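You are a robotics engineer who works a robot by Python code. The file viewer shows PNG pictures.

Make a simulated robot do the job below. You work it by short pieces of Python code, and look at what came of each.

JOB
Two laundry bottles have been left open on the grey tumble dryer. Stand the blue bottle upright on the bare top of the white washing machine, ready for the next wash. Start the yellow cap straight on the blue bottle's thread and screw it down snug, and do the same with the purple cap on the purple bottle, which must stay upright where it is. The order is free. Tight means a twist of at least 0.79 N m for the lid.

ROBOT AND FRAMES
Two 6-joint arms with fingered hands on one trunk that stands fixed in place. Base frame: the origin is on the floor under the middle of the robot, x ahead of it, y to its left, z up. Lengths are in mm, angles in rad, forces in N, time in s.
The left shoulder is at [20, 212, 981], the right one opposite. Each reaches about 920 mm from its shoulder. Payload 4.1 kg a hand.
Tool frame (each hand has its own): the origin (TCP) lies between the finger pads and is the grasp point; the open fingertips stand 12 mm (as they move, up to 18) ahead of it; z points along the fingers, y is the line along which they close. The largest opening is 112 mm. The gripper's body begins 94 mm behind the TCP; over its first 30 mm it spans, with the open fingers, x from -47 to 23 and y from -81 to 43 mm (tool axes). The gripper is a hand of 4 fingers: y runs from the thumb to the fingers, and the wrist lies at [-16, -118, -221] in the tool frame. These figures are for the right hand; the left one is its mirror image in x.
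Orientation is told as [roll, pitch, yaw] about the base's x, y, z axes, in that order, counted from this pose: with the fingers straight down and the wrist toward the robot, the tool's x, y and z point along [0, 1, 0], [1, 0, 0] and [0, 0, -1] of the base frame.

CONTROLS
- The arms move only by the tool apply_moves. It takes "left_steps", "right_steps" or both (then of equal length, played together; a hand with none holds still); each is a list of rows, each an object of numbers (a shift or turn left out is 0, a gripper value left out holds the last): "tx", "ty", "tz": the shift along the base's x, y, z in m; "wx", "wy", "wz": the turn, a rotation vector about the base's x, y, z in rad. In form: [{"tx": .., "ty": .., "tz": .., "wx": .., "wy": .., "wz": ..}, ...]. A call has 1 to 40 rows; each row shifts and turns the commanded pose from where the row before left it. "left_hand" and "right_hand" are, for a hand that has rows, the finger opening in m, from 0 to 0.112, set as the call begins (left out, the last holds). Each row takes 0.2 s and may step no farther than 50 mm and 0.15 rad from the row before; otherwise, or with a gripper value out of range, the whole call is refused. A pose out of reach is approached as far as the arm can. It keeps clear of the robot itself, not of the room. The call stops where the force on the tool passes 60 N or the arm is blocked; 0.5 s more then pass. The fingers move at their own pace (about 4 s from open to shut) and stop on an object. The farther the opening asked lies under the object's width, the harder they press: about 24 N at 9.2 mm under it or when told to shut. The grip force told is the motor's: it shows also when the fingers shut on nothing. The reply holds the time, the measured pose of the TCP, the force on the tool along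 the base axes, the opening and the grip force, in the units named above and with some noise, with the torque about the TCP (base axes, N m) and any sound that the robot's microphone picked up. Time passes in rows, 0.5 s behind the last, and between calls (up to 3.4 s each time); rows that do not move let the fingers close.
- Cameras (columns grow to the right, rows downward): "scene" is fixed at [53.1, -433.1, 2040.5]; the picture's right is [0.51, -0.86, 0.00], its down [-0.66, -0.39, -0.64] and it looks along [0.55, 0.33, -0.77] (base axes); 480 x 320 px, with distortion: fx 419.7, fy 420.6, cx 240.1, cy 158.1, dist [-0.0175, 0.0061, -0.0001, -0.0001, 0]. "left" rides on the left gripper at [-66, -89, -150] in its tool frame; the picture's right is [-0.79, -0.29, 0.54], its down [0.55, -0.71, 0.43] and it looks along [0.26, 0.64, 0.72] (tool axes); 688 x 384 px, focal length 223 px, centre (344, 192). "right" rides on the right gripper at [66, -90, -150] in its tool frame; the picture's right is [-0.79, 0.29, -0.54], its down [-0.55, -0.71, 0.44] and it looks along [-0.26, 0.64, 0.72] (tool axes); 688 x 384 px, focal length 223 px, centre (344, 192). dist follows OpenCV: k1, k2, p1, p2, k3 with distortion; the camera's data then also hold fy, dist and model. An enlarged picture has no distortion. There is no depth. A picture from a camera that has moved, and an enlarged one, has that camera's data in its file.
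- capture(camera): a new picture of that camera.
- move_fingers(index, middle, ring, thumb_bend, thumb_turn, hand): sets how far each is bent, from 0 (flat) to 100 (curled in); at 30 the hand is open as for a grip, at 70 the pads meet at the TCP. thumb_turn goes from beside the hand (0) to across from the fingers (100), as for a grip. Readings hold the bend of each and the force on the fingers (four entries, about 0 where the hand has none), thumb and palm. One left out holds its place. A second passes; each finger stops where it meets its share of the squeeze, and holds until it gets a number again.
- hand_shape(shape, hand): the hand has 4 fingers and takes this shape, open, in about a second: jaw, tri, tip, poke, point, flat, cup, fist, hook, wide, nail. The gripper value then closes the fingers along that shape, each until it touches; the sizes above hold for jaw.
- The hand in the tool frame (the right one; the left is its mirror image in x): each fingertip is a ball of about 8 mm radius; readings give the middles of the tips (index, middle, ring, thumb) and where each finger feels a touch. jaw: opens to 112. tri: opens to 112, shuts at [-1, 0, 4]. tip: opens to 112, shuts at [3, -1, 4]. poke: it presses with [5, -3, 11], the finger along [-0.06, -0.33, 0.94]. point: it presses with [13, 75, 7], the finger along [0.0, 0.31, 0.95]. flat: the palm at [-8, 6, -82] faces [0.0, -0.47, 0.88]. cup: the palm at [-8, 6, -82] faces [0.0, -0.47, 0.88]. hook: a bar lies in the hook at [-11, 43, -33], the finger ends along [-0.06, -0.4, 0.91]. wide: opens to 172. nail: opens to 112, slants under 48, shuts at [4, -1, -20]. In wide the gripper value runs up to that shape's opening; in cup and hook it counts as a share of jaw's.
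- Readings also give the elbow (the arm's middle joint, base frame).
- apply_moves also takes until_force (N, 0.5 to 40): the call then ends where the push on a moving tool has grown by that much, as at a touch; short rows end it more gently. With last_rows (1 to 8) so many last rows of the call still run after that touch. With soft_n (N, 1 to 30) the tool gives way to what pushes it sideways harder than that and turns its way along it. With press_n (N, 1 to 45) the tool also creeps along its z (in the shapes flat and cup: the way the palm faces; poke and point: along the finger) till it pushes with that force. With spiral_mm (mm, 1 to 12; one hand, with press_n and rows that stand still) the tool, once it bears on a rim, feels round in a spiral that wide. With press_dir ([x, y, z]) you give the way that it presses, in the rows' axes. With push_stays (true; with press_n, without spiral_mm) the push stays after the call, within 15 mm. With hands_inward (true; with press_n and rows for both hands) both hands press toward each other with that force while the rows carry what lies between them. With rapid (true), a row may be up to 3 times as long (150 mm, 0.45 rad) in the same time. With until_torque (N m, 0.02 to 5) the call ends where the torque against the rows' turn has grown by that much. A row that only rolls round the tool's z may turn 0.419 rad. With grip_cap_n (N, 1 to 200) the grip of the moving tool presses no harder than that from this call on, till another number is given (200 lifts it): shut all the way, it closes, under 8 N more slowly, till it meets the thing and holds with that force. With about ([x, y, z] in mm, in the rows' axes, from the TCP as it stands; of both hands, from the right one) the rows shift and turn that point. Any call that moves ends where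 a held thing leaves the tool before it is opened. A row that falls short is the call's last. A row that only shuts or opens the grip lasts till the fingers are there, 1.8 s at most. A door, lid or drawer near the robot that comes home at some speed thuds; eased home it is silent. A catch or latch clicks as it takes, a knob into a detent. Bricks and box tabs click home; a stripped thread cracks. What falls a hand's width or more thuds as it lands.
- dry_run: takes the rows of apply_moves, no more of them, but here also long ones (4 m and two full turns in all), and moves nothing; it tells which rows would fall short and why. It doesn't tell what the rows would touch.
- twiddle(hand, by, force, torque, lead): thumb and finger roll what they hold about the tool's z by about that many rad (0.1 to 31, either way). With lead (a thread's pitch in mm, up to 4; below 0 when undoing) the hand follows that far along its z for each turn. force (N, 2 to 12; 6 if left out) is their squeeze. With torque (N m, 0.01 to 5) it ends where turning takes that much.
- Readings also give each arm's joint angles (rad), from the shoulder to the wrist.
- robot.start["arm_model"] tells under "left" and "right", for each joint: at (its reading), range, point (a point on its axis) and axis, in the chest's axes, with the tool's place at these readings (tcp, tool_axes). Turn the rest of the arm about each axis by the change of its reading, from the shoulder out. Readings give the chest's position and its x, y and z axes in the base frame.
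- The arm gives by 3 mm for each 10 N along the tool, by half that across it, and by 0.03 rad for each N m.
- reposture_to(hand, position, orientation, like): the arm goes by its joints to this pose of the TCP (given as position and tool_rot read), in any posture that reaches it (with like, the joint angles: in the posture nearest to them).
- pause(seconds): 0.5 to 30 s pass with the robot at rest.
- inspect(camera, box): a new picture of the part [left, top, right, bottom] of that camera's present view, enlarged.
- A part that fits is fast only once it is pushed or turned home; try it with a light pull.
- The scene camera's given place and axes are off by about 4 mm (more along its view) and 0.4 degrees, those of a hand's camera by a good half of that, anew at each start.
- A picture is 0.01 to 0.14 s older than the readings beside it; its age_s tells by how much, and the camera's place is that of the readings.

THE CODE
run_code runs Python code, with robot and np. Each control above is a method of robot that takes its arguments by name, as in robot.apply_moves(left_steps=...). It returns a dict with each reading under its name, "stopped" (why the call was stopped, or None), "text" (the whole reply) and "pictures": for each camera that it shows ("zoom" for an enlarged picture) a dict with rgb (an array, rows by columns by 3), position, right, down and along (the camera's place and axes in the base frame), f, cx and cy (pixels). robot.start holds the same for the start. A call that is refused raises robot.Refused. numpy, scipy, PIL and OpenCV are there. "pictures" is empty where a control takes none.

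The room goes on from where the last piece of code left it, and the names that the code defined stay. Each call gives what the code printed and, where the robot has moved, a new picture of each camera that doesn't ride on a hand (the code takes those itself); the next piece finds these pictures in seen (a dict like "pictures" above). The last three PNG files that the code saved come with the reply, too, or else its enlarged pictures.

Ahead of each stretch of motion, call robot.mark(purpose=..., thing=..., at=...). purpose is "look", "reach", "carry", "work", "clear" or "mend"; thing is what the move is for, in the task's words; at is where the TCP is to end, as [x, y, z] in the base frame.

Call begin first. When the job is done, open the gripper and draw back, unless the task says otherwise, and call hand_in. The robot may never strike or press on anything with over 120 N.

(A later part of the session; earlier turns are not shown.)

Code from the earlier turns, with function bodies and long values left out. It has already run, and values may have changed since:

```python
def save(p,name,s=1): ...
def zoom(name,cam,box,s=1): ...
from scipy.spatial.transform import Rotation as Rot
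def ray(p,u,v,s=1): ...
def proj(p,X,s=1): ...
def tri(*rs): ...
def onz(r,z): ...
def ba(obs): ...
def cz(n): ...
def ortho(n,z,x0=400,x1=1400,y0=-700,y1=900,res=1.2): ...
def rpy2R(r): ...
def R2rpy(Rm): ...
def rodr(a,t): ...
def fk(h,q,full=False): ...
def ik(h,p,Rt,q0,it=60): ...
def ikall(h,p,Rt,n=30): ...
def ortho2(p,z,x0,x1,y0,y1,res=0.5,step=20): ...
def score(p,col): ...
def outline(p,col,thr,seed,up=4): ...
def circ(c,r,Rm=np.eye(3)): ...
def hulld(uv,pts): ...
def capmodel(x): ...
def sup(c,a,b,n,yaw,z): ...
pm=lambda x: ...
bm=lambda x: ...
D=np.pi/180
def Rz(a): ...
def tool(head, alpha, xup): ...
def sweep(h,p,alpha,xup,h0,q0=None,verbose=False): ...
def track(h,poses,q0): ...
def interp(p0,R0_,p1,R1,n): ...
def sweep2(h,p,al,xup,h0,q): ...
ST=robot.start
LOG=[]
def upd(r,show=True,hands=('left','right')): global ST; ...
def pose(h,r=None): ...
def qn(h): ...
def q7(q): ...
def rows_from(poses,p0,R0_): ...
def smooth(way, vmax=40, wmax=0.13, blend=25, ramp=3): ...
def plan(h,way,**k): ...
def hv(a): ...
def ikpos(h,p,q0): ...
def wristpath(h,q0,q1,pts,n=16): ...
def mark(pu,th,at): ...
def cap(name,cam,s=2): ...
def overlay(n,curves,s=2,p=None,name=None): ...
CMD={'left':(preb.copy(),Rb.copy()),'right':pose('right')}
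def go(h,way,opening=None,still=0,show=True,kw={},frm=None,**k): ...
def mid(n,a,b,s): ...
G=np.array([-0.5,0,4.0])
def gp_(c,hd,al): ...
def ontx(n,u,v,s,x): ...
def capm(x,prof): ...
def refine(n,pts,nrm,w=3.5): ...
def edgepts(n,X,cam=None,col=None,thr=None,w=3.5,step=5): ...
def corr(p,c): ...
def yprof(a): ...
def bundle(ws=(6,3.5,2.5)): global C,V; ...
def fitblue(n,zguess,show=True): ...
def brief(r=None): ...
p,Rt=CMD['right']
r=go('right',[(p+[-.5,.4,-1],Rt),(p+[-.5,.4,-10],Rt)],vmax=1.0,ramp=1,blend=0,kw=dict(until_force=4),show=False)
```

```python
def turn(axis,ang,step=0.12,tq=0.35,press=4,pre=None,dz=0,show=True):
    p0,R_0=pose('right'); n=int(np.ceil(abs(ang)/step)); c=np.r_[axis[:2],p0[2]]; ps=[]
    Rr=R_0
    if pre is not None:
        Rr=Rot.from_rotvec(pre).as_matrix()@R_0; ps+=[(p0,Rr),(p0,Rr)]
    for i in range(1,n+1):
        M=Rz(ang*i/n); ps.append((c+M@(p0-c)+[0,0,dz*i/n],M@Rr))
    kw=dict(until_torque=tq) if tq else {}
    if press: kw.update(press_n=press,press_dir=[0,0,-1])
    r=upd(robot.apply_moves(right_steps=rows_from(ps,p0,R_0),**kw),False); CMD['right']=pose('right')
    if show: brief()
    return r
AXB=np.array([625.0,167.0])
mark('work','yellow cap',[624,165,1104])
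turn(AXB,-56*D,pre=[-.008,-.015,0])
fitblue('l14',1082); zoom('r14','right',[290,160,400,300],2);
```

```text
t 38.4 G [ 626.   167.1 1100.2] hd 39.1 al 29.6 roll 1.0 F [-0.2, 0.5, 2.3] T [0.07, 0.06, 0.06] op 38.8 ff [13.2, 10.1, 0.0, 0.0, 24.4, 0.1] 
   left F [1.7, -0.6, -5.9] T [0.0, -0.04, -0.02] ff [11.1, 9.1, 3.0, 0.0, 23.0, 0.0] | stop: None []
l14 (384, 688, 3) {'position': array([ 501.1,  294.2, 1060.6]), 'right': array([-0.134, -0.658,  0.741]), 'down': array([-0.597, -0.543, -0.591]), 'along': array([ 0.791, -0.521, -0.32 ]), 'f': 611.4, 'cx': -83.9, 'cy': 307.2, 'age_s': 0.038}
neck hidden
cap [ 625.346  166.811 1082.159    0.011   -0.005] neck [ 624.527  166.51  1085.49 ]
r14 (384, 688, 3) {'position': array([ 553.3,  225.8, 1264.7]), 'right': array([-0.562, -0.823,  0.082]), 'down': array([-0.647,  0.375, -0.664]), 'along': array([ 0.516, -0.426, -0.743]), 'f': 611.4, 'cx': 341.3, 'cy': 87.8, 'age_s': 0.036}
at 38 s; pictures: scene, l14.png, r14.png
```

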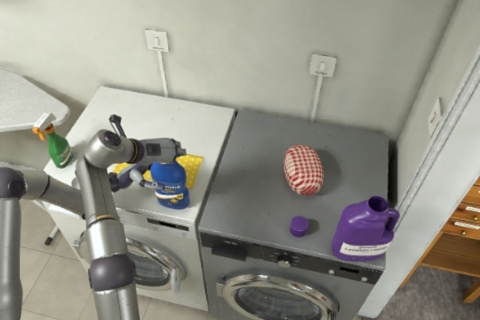

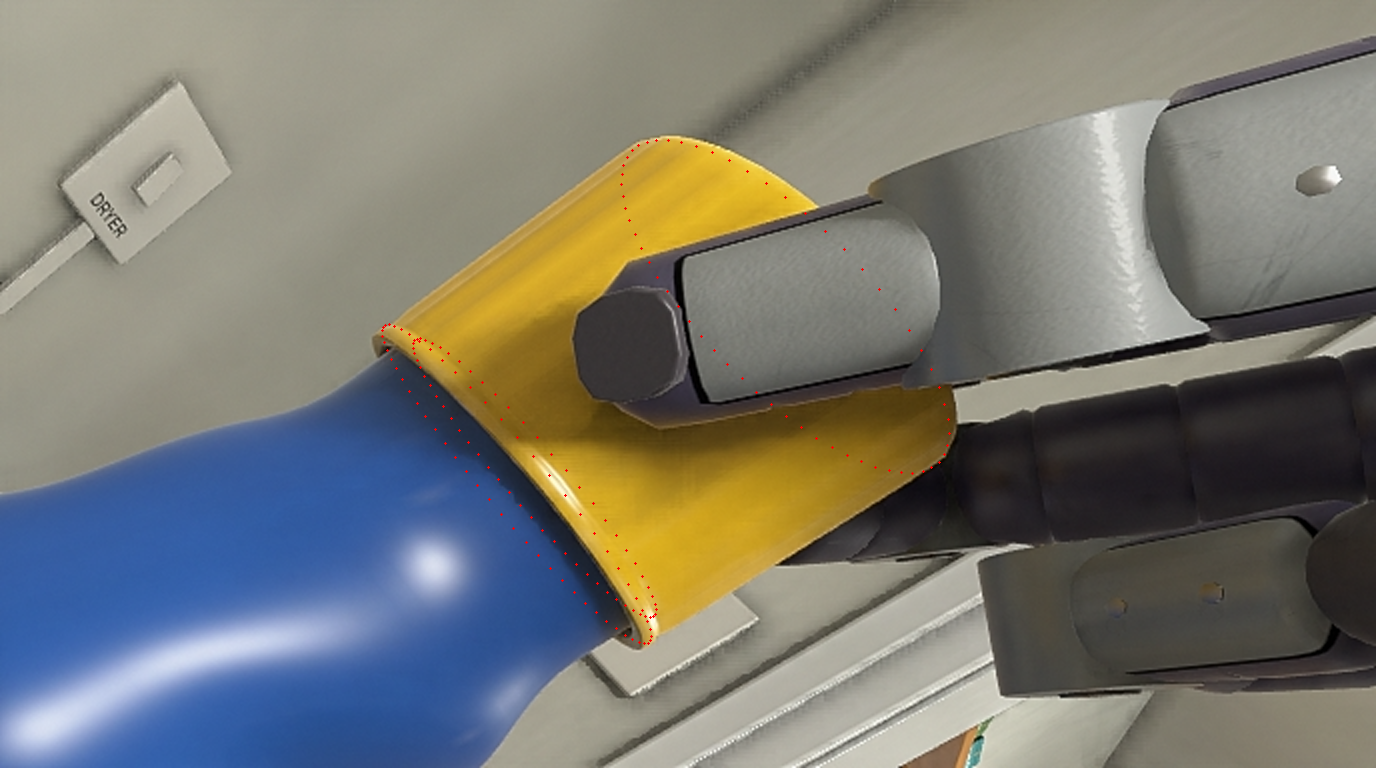

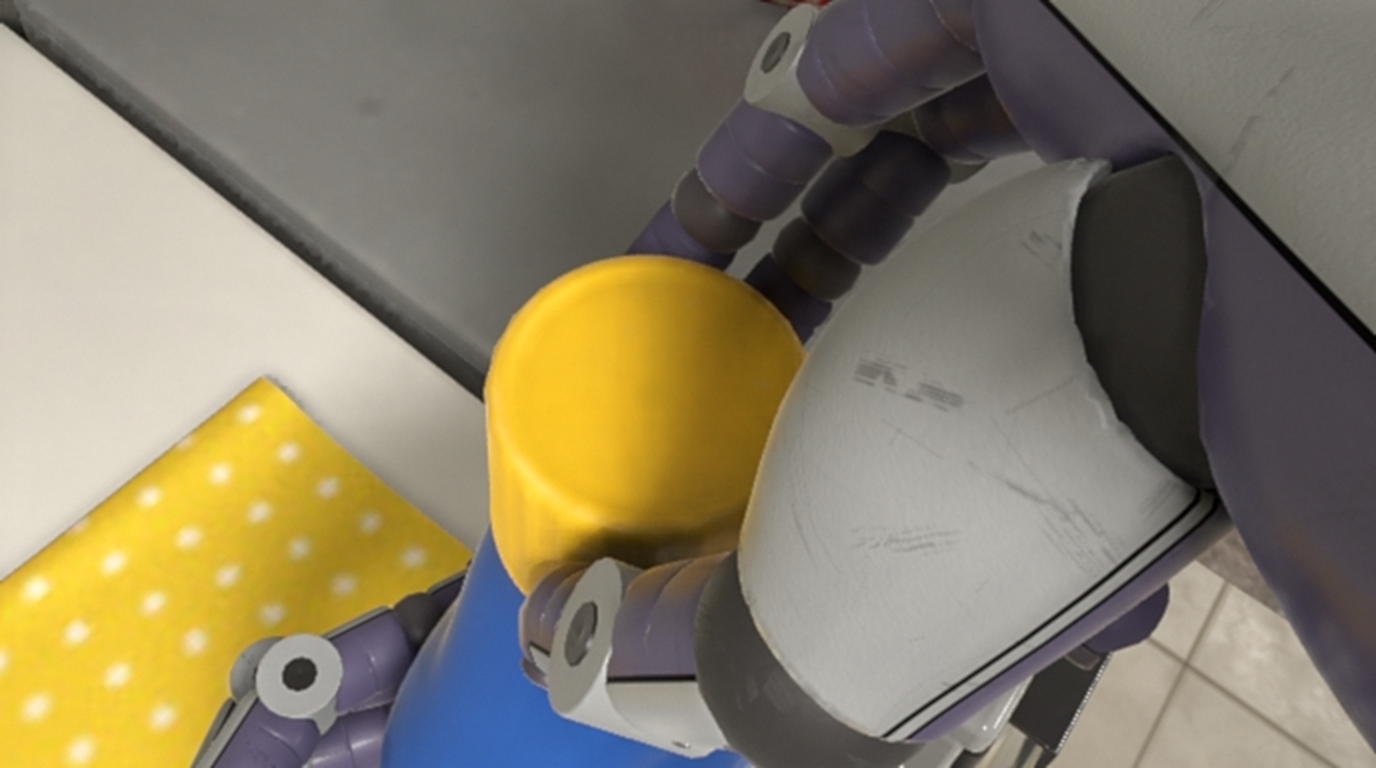

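```python
G=np.array([-0.3,-1.3,4.0])
def hd_al():
    p,Rt=pose('right'); return np.arctan2(Rt[0,1],-Rt[1,1])/D,np.arctan2(Rt[2,0],-Rt[2,2])/D,p+Rt@G
def swingway(c,hd,al):
    h0,a0,c0=hd_al()
    return [gp_(c0+(np.array(c)-c0)*t,h0+(hd-h0)*t,a0+(al-a0)*t) for t in np.linspace(0,1,9)[1:]]
cB=np.r_[AXB,1102.5]
way=swingway(cB,107,42)
ps=smooth([CMD['right']]+way,wmax=.145,ramp=2,blend=5)+[gp_(cB,h,42) for h in np.arange(100,21,-7)]
d=robot.dry_run(right_steps=rows_from(ps,*CMD['right']))['text']; print(len(ps),d)
if d.startswith('every'):
    go('right',[],opening=56,still=1,show=False); brief()
    if max(ST['right_finger forces'])<.6:
        go('right',way,wmax=.145,ramp=2,blend=5,show=False); brief()
        fitblue('l15',1082)
```

```text
22 every row is in reach
right fingertips at the last pose, as now bent (base frame): [[642.0, 142.0, 1107.0], [628.0, 136.0, 1094.0], [556.0, 162.0, 1133.0], [613.0, 193.0, 1103.0]]
t 39.9 G [ 624.   165.5 1099.1] hd 39.1 al 29.4 roll 1.1 F [-0.49, 0.13, 0.89] T [0.01, 0.02, -0.03] op 55.6 ff [0.0, 0.1, 0.0, 0.0, 0.1, 0.1] 
   left F [-0.3, 0.5, -5.5] T [-0.01, -0.07, -0.01] ff [11.2, 9.0, 2.7, 0.0, 23.1, 0.1] | stop: None []
t 42.4 G [ 626.   165.7 1101.3] hd 106.7 al 41.7 roll 0.2 F [0.0, 0.7, 0.3] T [0.0, 0.03, 0.01] op 55.6 ff [0.1, 0.1, 0.0, 0.0, 0.1, 0.0] 
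   left F [-0.6, 0.4, -6.1] T [0.01, -0.01, 0.0] ff [11.1, 9.0, 2.7, 0.0, 23.3, 0.1] | stop: None []
l15 (384, 688, 3) {'position': array([ 501. ,  294.2, 1060.5]), 'right': array([-0.134, -0.658,  0.741]), 'down': array([-0.596, -0.544, -0.591]), 'along': array([ 0.792, -0.52 , -0.319]), 'f': 611.4, 'cx': -83.9, 'cy': 307.2, 'age_s': 0.028}
neck hidden
cap [ 625.143  167.201 1082.024    0.011    0.018] neck [ 624.527  166.51  1085.49 ]
at 42 s; pictures: scene, l15.png
```

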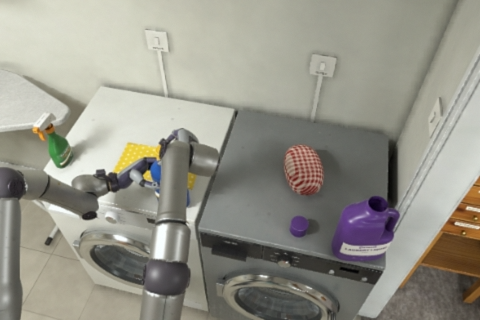

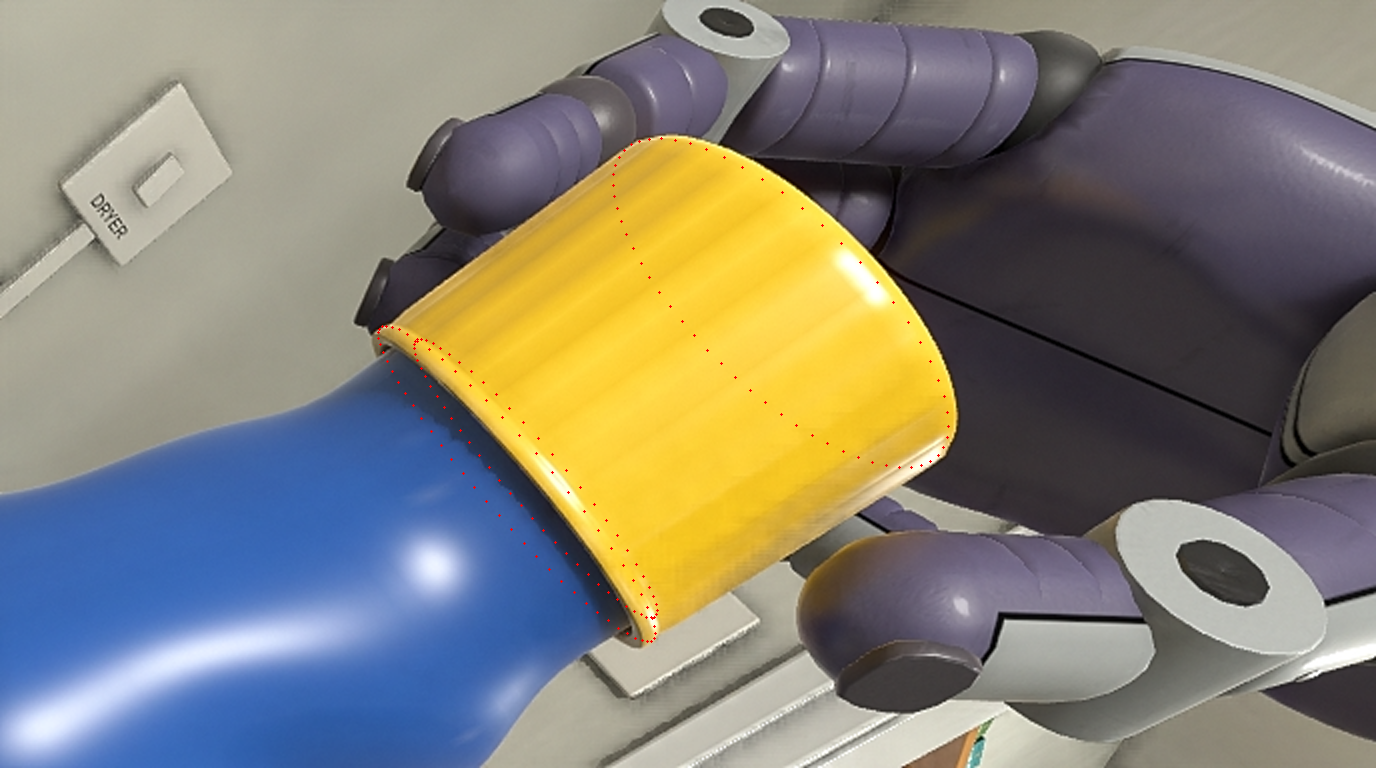

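```python
go('right',[],opening=0,still=1,show=False); brief(); print(ST['right_fingertips'],ST['right_touch'])
turn(AXB,-83*D,step=.13,press=3)
zoom('l16','left',[420,80,580,220],2);
```

```text
t 43.7 G [ 624.9  166.2 1101.4] hd 106.6 al 41.7 roll 0.2 F [0.18, 0.08, -0.09] T [0.0, -0.02, 0.02] op 40.6 ff [11.1, 11.0, 0.0, 0.1, 21.4, 0.0] 
   left F [0.9, -0.6, -6.0] T [0.04, -0.1, -0.02] ff [11.0, 8.8, 2.7, 0.0, 23.1, 0.1] | stop: None []
[[8.6, 29.9, 3.5], [-10.7, 28.4, 3.7], [-27.0, -22.5, -53.6], [0.1, -29.7, 2.7]] [[6.6, 23.9, 3.1], [-9.4, 22.8, 4.5], None, [0.0, -25.2, 3.3]]
t 46.6 G [ 624.6  167.1 1099.6] hd 23.8 al 42.1 roll -0.2 F [-0.2, 2.2, 3.0] T [-0.02, -0.02, 0.05] op 40.1 ff [11.4, 11.2, 0.1, 0.1, 23.6, 0.1] 
   left F [-0.6, -0.8, -5.2] T [0.04, -0.06, -0.04] ff [10.9, 8.6, 2.6, 0.1, 23.2, 0.0] | stop: None []
l16 (384, 688, 3) {'position': array([ 500.6,  294.7, 1061.1]), 'right': array([-0.138, -0.657,  0.741]), 'down': array([-0.597, -0.542, -0.592]), 'along': array([ 0.79 , -0.524, -0.318]), 'f': 611.4, 'cx': -83.9, 'cy': 307.2, 'age_s': 0.052}
at 47 s; pictures: scene, l16.png
```

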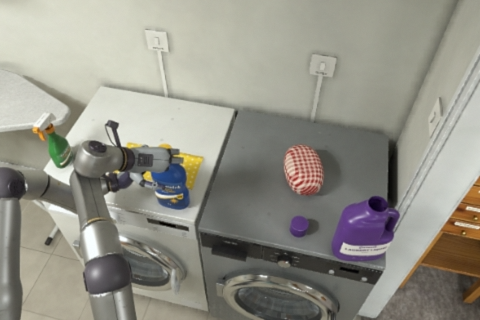

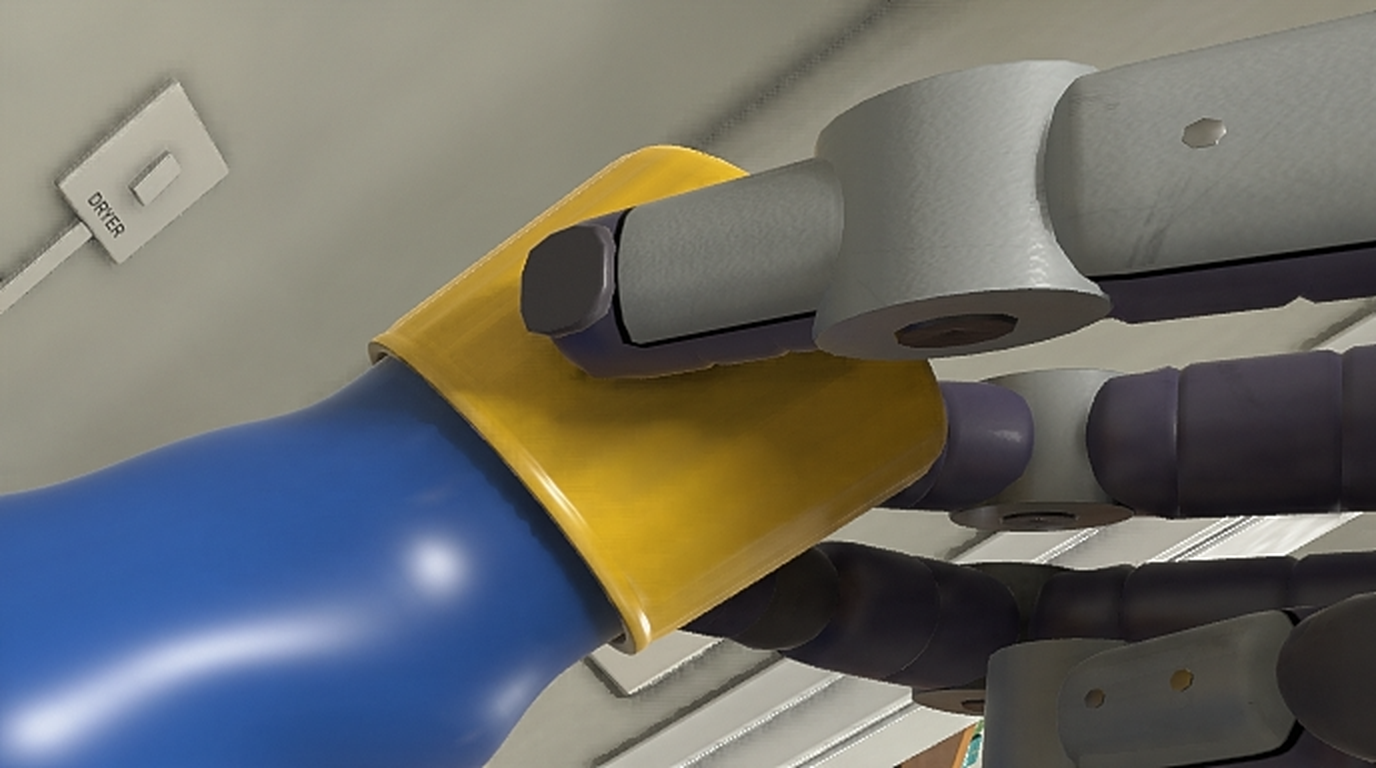

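```python
def regrip(c,hd,al,op):
    go('right',[],opening=op,still=1,show=False)
    if max(ST['right_finger forces'])>.8: brief(); return False
    r=go('right',swingway(c,hd,al),wmax=.145,ramp=2,blend=5,show=False)
    if r['stopped']: brief(); return False
    go('right',[],opening=0,still=1,show=False); brief(); return True
for k in range(2):
    cB[2]-=0.9
    if not regrip(cB,107,42,56): break
    r=turn(AXB,-83*D,step=.13,press=3)
    zoom('l17_%d'%k,'left',[420,80,580,220],2)
    if r['stopped'] or abs(r['right_ft_torque'][2])>.2: break
```

```text
t 52.3 G [ 625.3  166.7 1101.1] hd 106.8 al 42.0 roll 0.2 F [0.05, -0.17, -0.06] T [-0.03, -0.04, 0.03] op 39.9 ff [11.7, 11.8, 0.0, 0.0, 23.1, 0.1] 
   left F [-1.2, 0.4, -5.7] T [0.03, -0.04, 0.0] ff [11.2, 8.6, 2.6, 0.1, 23.1, 0.1] | stop: None []
t 55.3 G [ 623.2  166.3 1100.7] hd 23.9 al 41.9 roll 0.1 F [2.1, 2.1, 3.9] T [-0.06, -0.01, 0.05] op 38.9 ff [11.9, 11.3, 0.0, 0.1, 24.0, 0.0] 
   left F [-2.1, -2.1, -5.4] T [0.1, -0.06, -0.08] ff [10.6, 8.3, 2.2, 0.0, 23.8, 0.1] | stop: None []
l17_0 (384, 688, 3) {'position': array([ 500.5,  294.7, 1061.1]), 'right': array([-0.139, -0.658,  0.741]), 'down': array([-0.597, -0.541, -0.593]), 'along': array([ 0.79 , -0.524, -0.317]), 'f': 611.4, 'cx': -83.9, 'cy': 307.2, 'age_s': 0.031}
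t 61.2 G [ 624.5  166.2 1097.8] hd 107.1 al 41.7 roll -0.1 F [0.21, -0.03, 0.07] T [-0.01, 0.02, 0.06] op 39.3 ff [11.9, 10.6, 0.0, 0.1, 22.4, 0.0] 
   left F [0.4, 0.1, -4.5] T [0.01, 0.0, -0.05] ff [11.1, 9.1, 2.4, 0.0, 23.1, 0.1] | stop: None []
t 63.1 G [ 622.4  168.1 1099.4] hd 69.8 al 42.1 roll -0.0 F [0.7, -0.5, 1.0] T [0.04, 0.03, 0.29] op 39.2 ff [12.1, 12.3, 0.0, 0.0, 23.8, 0.1] 
   left F [-0.2, 0.9, -4.3] T [0.06, -0.09, -0.25] ff [10.8, 9.6, 2.4, 0.1, 23.7, 0.0] | stop: stopped in row 7 (right hand): the torque grew by the amount asked; the commanded pose is now the measured one []
l17_1 (384, 688, 3) {'position': array([ 502.9,  295.1, 1059.4]), 'right': array([-0.151, -0.657,  0.739]), 'down': array([-0.604, -0.53 , -0.595]), 'along': array([ 0.782, -0.536, -0.317]), 'f': 611.4, 'cx': -83.9, 'cy': 307.2, 'age_s': 0.045}
at 63 s; pictures: scene, l17_0.png, l17_1.png
```

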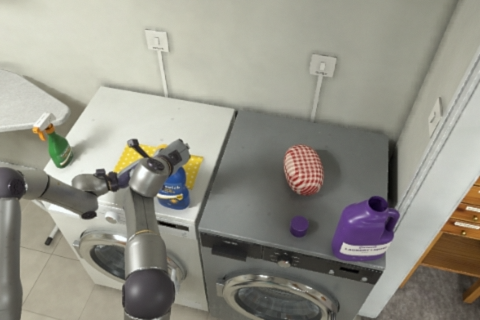

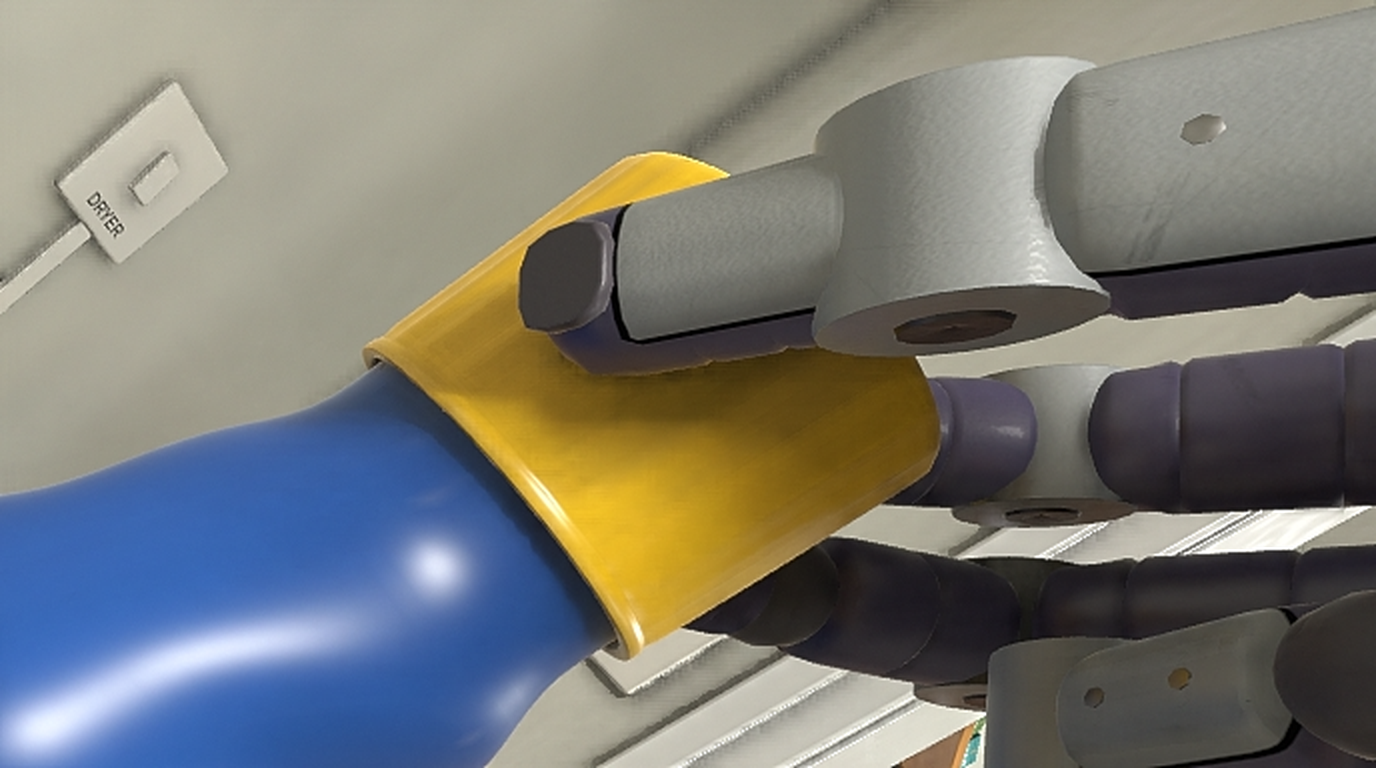

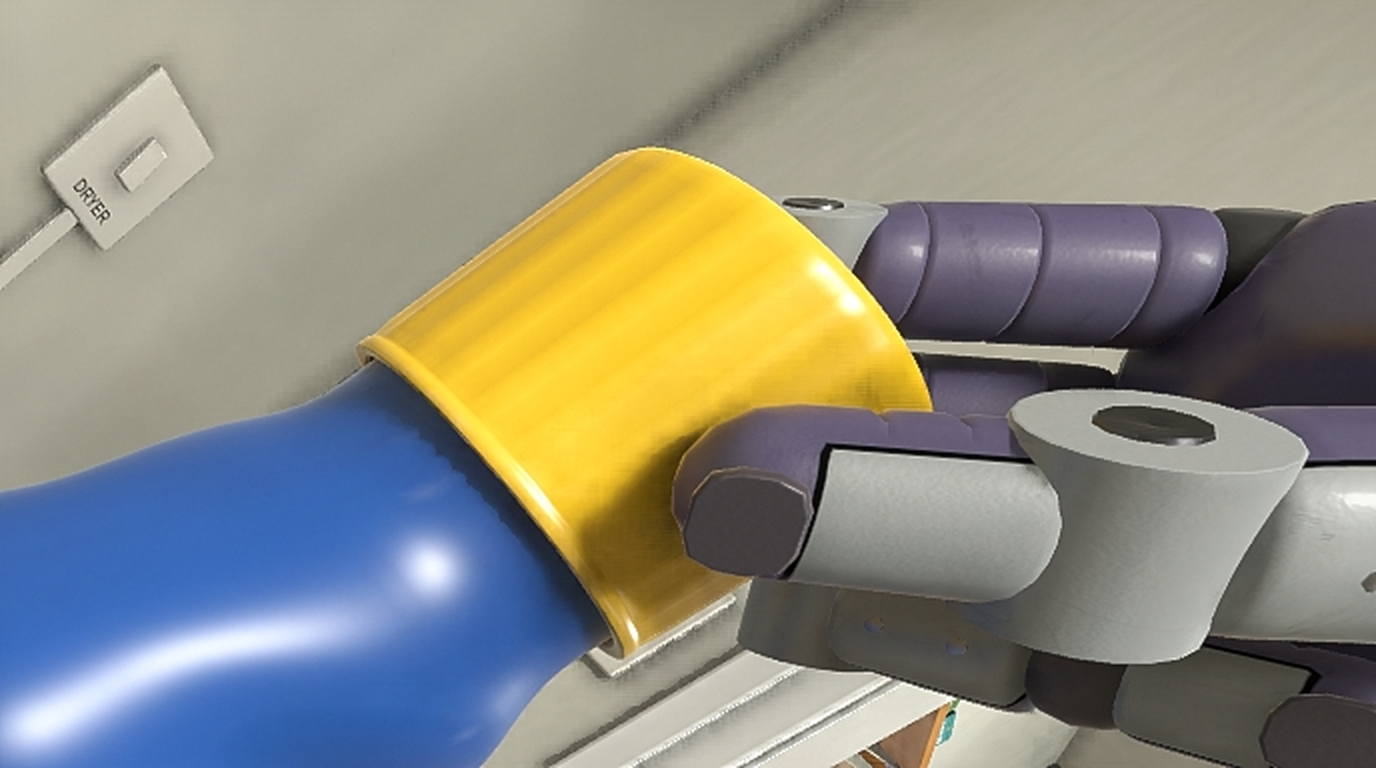

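```python
zoom('r18a','right',[290,160,400,300],2)
r=turn(AXB,-0.21,step=.03,tq=.72,press=0)
print(ST['right_fingertips'],ST['right_touch'],ST['left_fingertips'],ST['left_tool_rot'])
zoom('l18','left',[420,80,580,220],2);zoom('r18','right',[290,160,400,300],2);
```

```text
r18a (384, 688, 3) {'position': array([ 520.4,  147.3, 1256.8]), 'right': array([-0.06 , -0.99 , -0.131]), 'down': array([-0.708,  0.135, -0.694]), 'along': array([ 0.704,  0.051, -0.708]), 'f': 611.4, 'cx': 341.3, 'cy': 87.8, 'age_s': 0.042}
t 66.0 G [ 623.4  168.3 1099.2] hd 58.7 al 41.9 roll -0.1 F [1.0, -1.1, 0.9] T [-0.02, 0.05, 0.75] op 39.8 ff [14.1, 11.8, 0.1, 0.0, 27.3, 0.0] 
   left F [-0.3, 2.3, -4.7] T [0.0, -0.08, -0.76] ff [11.0, 9.0, 2.3, 0.0, 24.2, 0.0] | stop: None []
[[8.8, 29.7, 5.8], [-11.0, 29.1, 4.2], [-26.8, -24.5, -63.8], [-2.6, -29.6, 1.4]] [[8.8, 23.8, 4.8], [-9.3, 24.5, 5.1], None, [0.0, -23.7, 2.9]] [[-8.7, 38.2, 5.5], [11.0, 36.1, 4.4], [32.0, 33.6, 0.7], [0.1, -37.3, 2.7]] [-1.481, -0.005, 0.209]
l18 (384, 688, 3) {'position': array([ 503.6,  296.9, 1061.2]), 'right': array([-0.158, -0.654,  0.74 ]), 'down': array([-0.613, -0.522, -0.593]), 'along': array([ 0.774, -0.547, -0.318]), 'f': 611.4, 'cx': -83.9, 'cy': 307.2, 'age_s': 0.038}
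r18 (384, 688, 3) {'position': array([ 520.5,  167.6, 1256.3]), 'right': array([-0.251, -0.96 , -0.128]), 'down': array([-0.669,  0.267, -0.693]), 'along': array([ 0.699, -0.089, -0.71 ]), 'f': 611.4, 'cx': 341.3, 'cy': 87.8, 'age_s': 0.035}
at 66 s; pictures: scene, r18a.png, l18.png, r18.png
```

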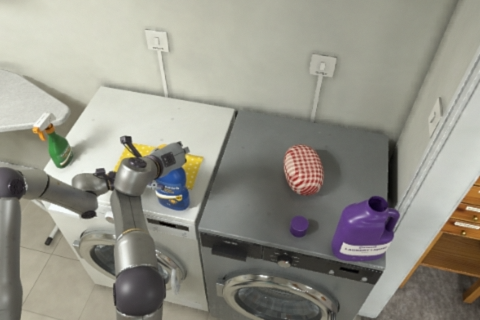

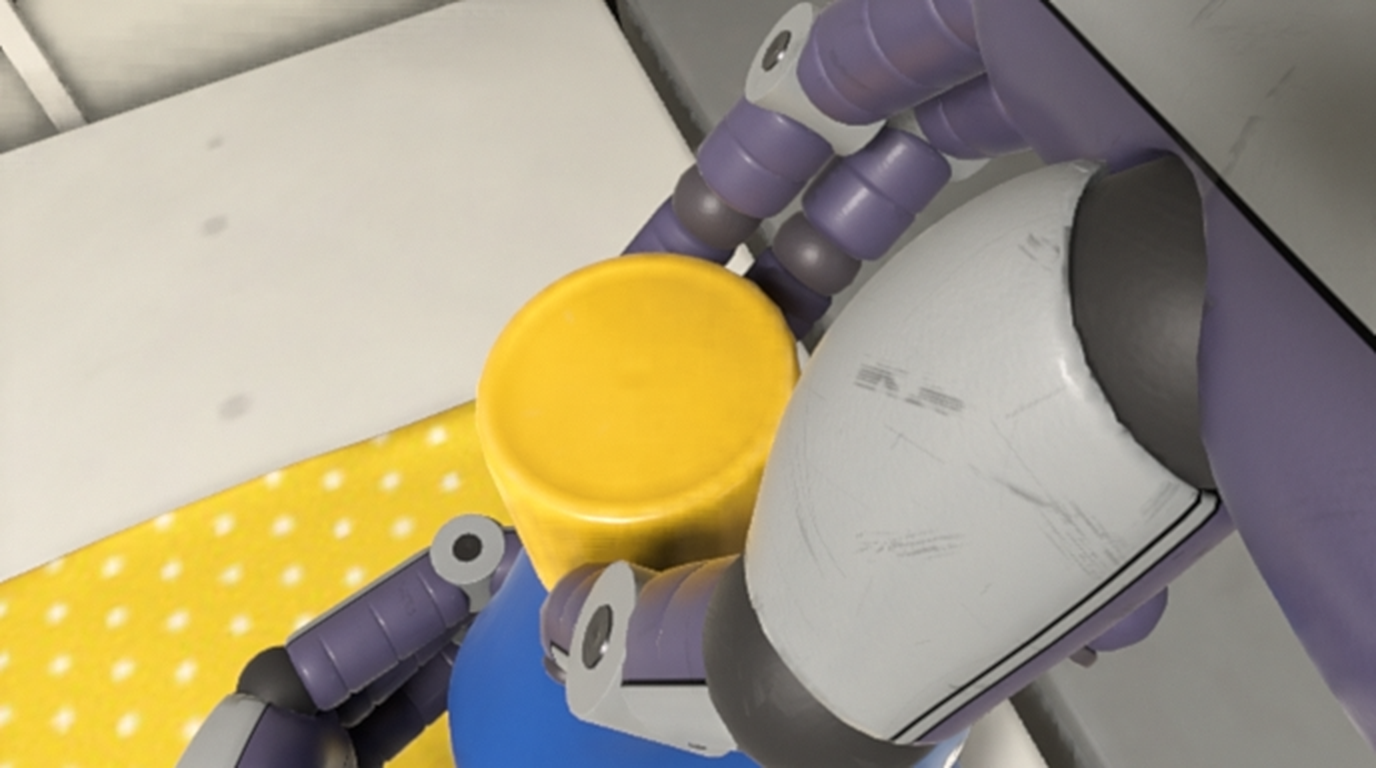

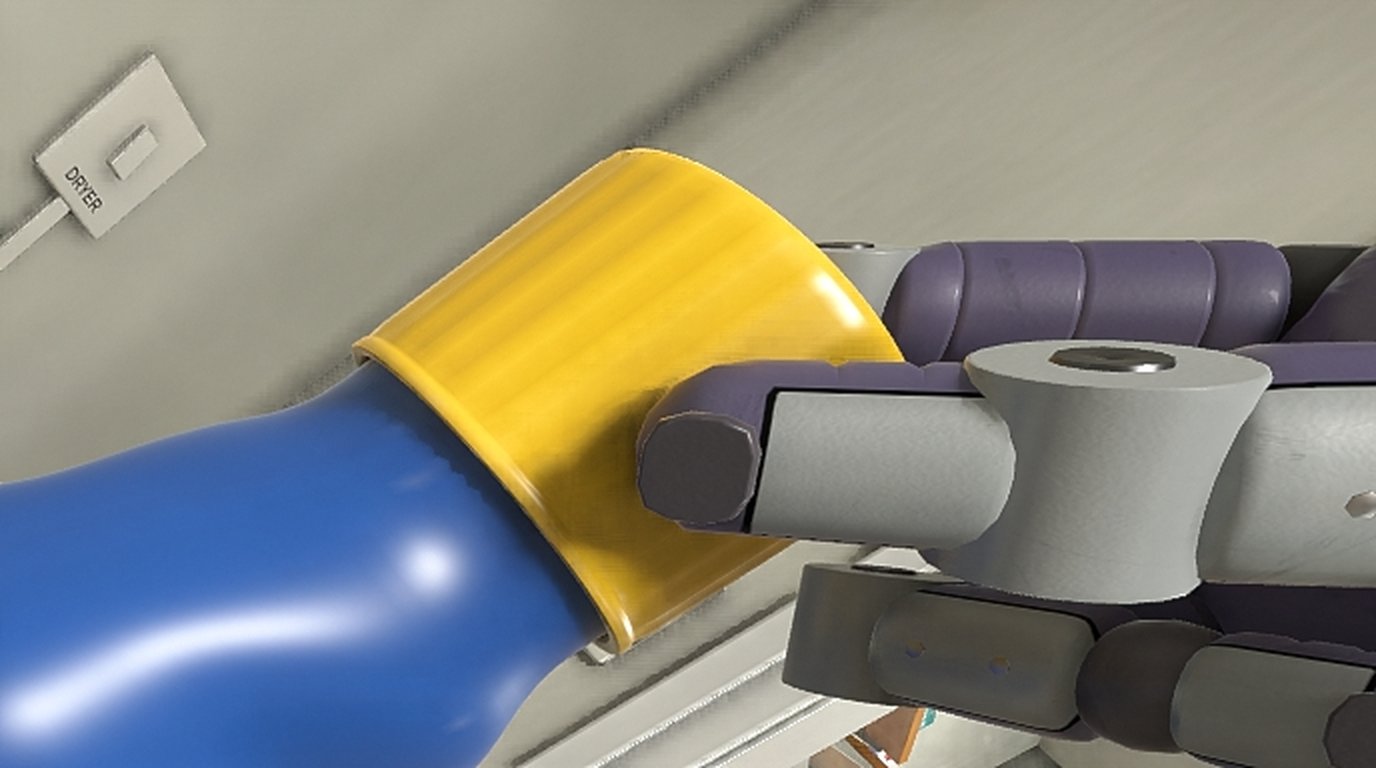

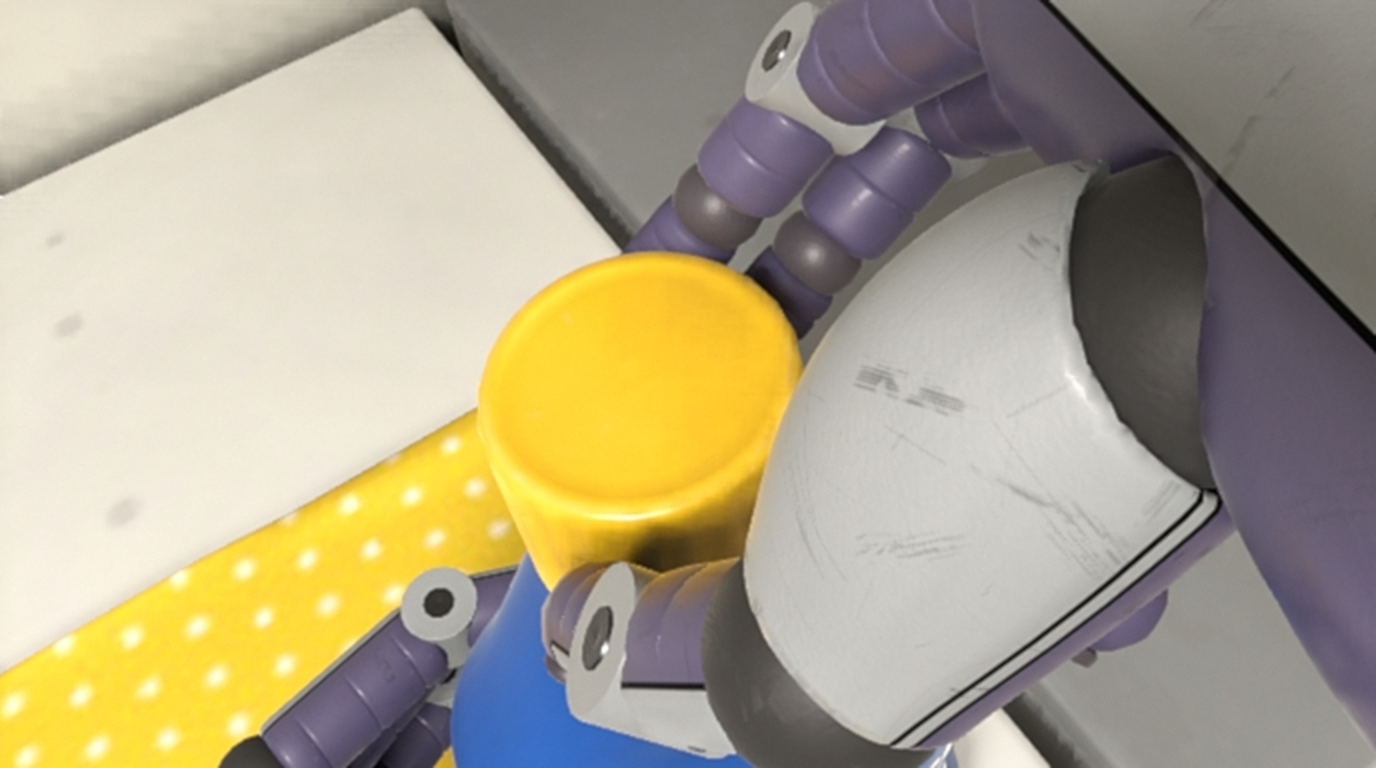

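```python
r=turn(AXB,-0.11,step=.03,tq=.32,press=0)
zoom('l19','left',[420,80,580,220],2);zoom('r19','right',[290,160,400,300],2);
```

```text
t 67.3 G [ 623.3  168.1 1099.1] hd 52.6 al 41.9 roll 0.1 F [0.4, -3.0, 1.0] T [-0.02, 0.05, 0.89] op 39.5 ff [14.5, 12.2, 0.0, 0.0, 23.8, 0.1] 
   left F [-0.4, 3.4, -5.0] T [-0.01, -0.08, -0.85] ff [11.1, 8.9, 2.5, 0.0, 25.3, 0.0] | stop: None []
l19 (384, 688, 3) {'position': array([ 503. ,  296.9, 1060.5]), 'right': array([-0.161, -0.655,  0.738]), 'down': array([-0.613, -0.519, -0.595]), 'along': array([ 0.773, -0.548, -0.318]), 'f': 611.4, 'cx': -83.9, 'cy': 307.2, 'age_s': 0.035}
r19 (384, 688, 3) {'position': array([ 520.2,  179.4, 1257.1]), 'right': array([-0.349, -0.928, -0.13 ]), 'down': array([-0.636,  0.337, -0.694]), 'along': array([ 0.688, -0.16 , -0.708]), 'f': 611.4, 'cx': 341.3, 'cy': 87.8, 'age_s': 0.032}
at 67 s; pictures: scene, l19.png, r19.png
```

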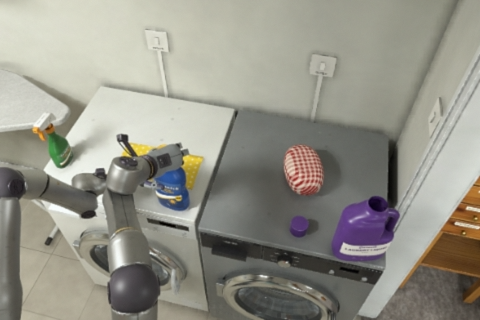

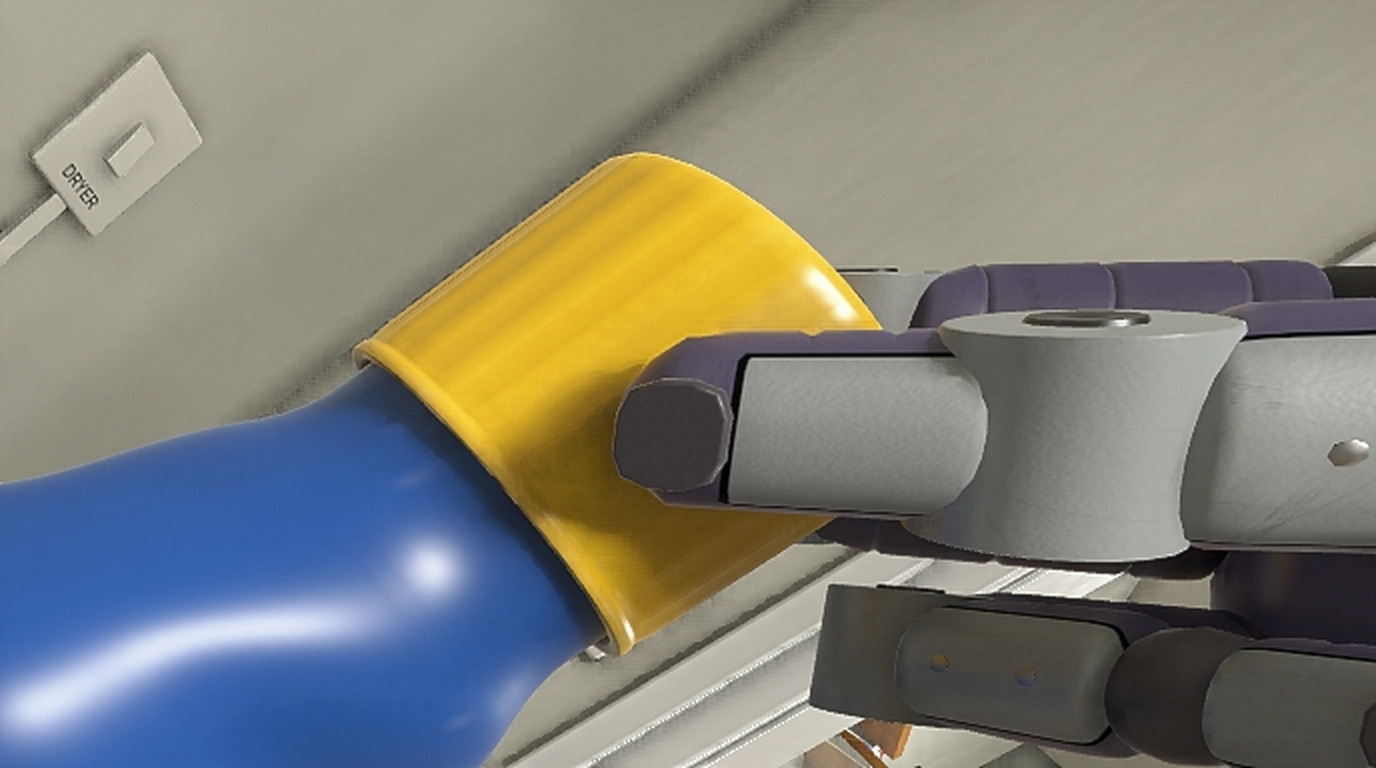

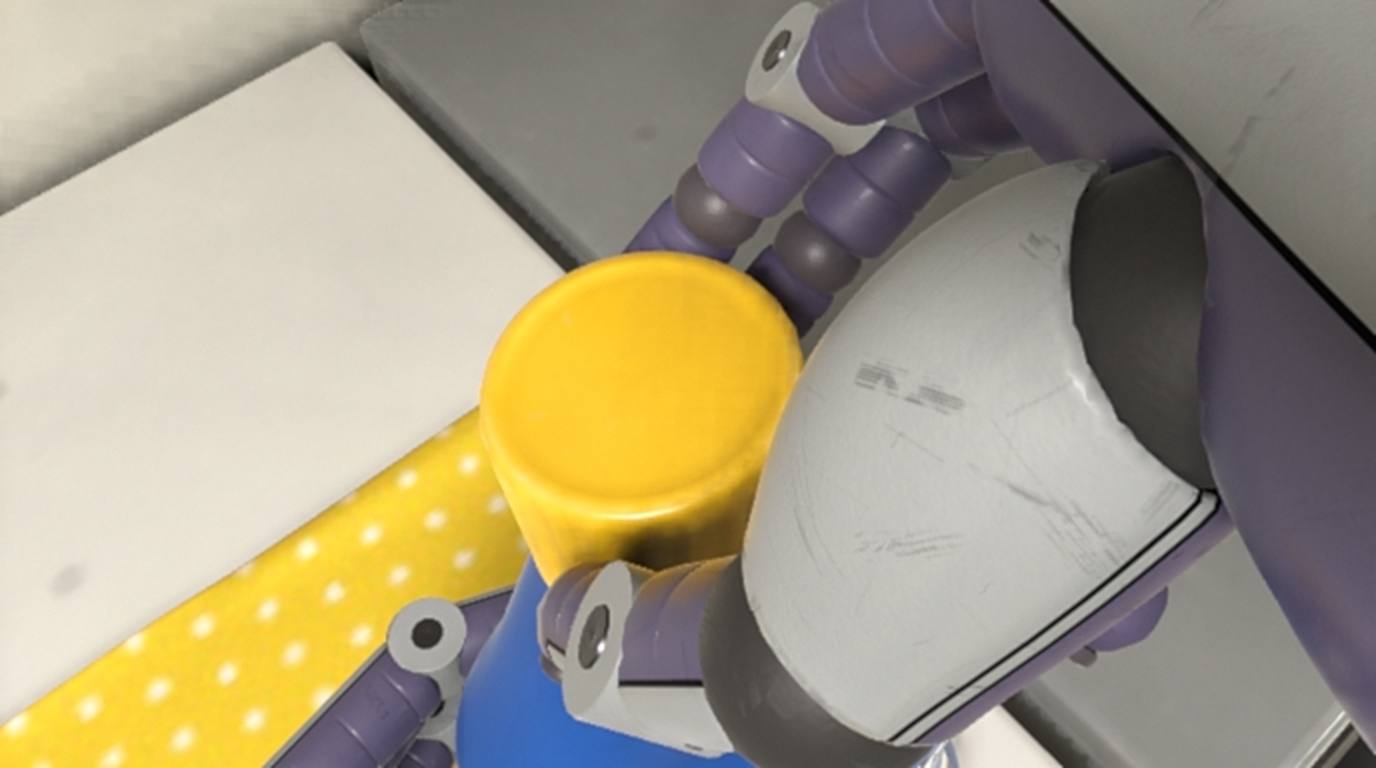

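```python
r=turn(AXB,-0.09,step=.03,tq=.22,press=0)
zoom('l20','left',[420,80,580,220],2);zoom('r20','right',[290,160,400,300],2);
```

```text
t 68.5 G [ 624.5  168.3 1098.9] hd 47.1 al 41.8 roll 0.3 F [3.4, -2.1, 0.1] T [-0.06, -0.15, 0.76] op 39.3 ff [13.6, 13.9, 0.0, 0.1, 20.5, 0.0] 
   left F [-3.3, 1.9, -4.5] T [0.01, -0.17, -0.77] ff [10.3, 8.4, 2.5, 0.1, 26.3, 0.0] | stop: None []
l20 (384, 688, 3) {'position': array([ 502.3,  297.1, 1060.2]), 'right': array([-0.162, -0.654,  0.739]), 'down': array([-0.611, -0.522, -0.595]), 'along': array([ 0.775, -0.548, -0.315]), 'f': 611.4, 'cx': -83.9, 'cy': 307.2, 'age_s': 0.032}
r20 (384, 688, 3) {'position': array([ 521.6,  188.4, 1254.8]), 'right': array([-0.434, -0.892, -0.126]), 'down': array([-0.601,  0.391, -0.697]), 'along': array([ 0.671, -0.227, -0.706]), 'f': 611.4, 'cx': 341.3, 'cy': 87.8, 'age_s': 0.029}
at 68 s; pictures: scene, l20.png, r20.png
```

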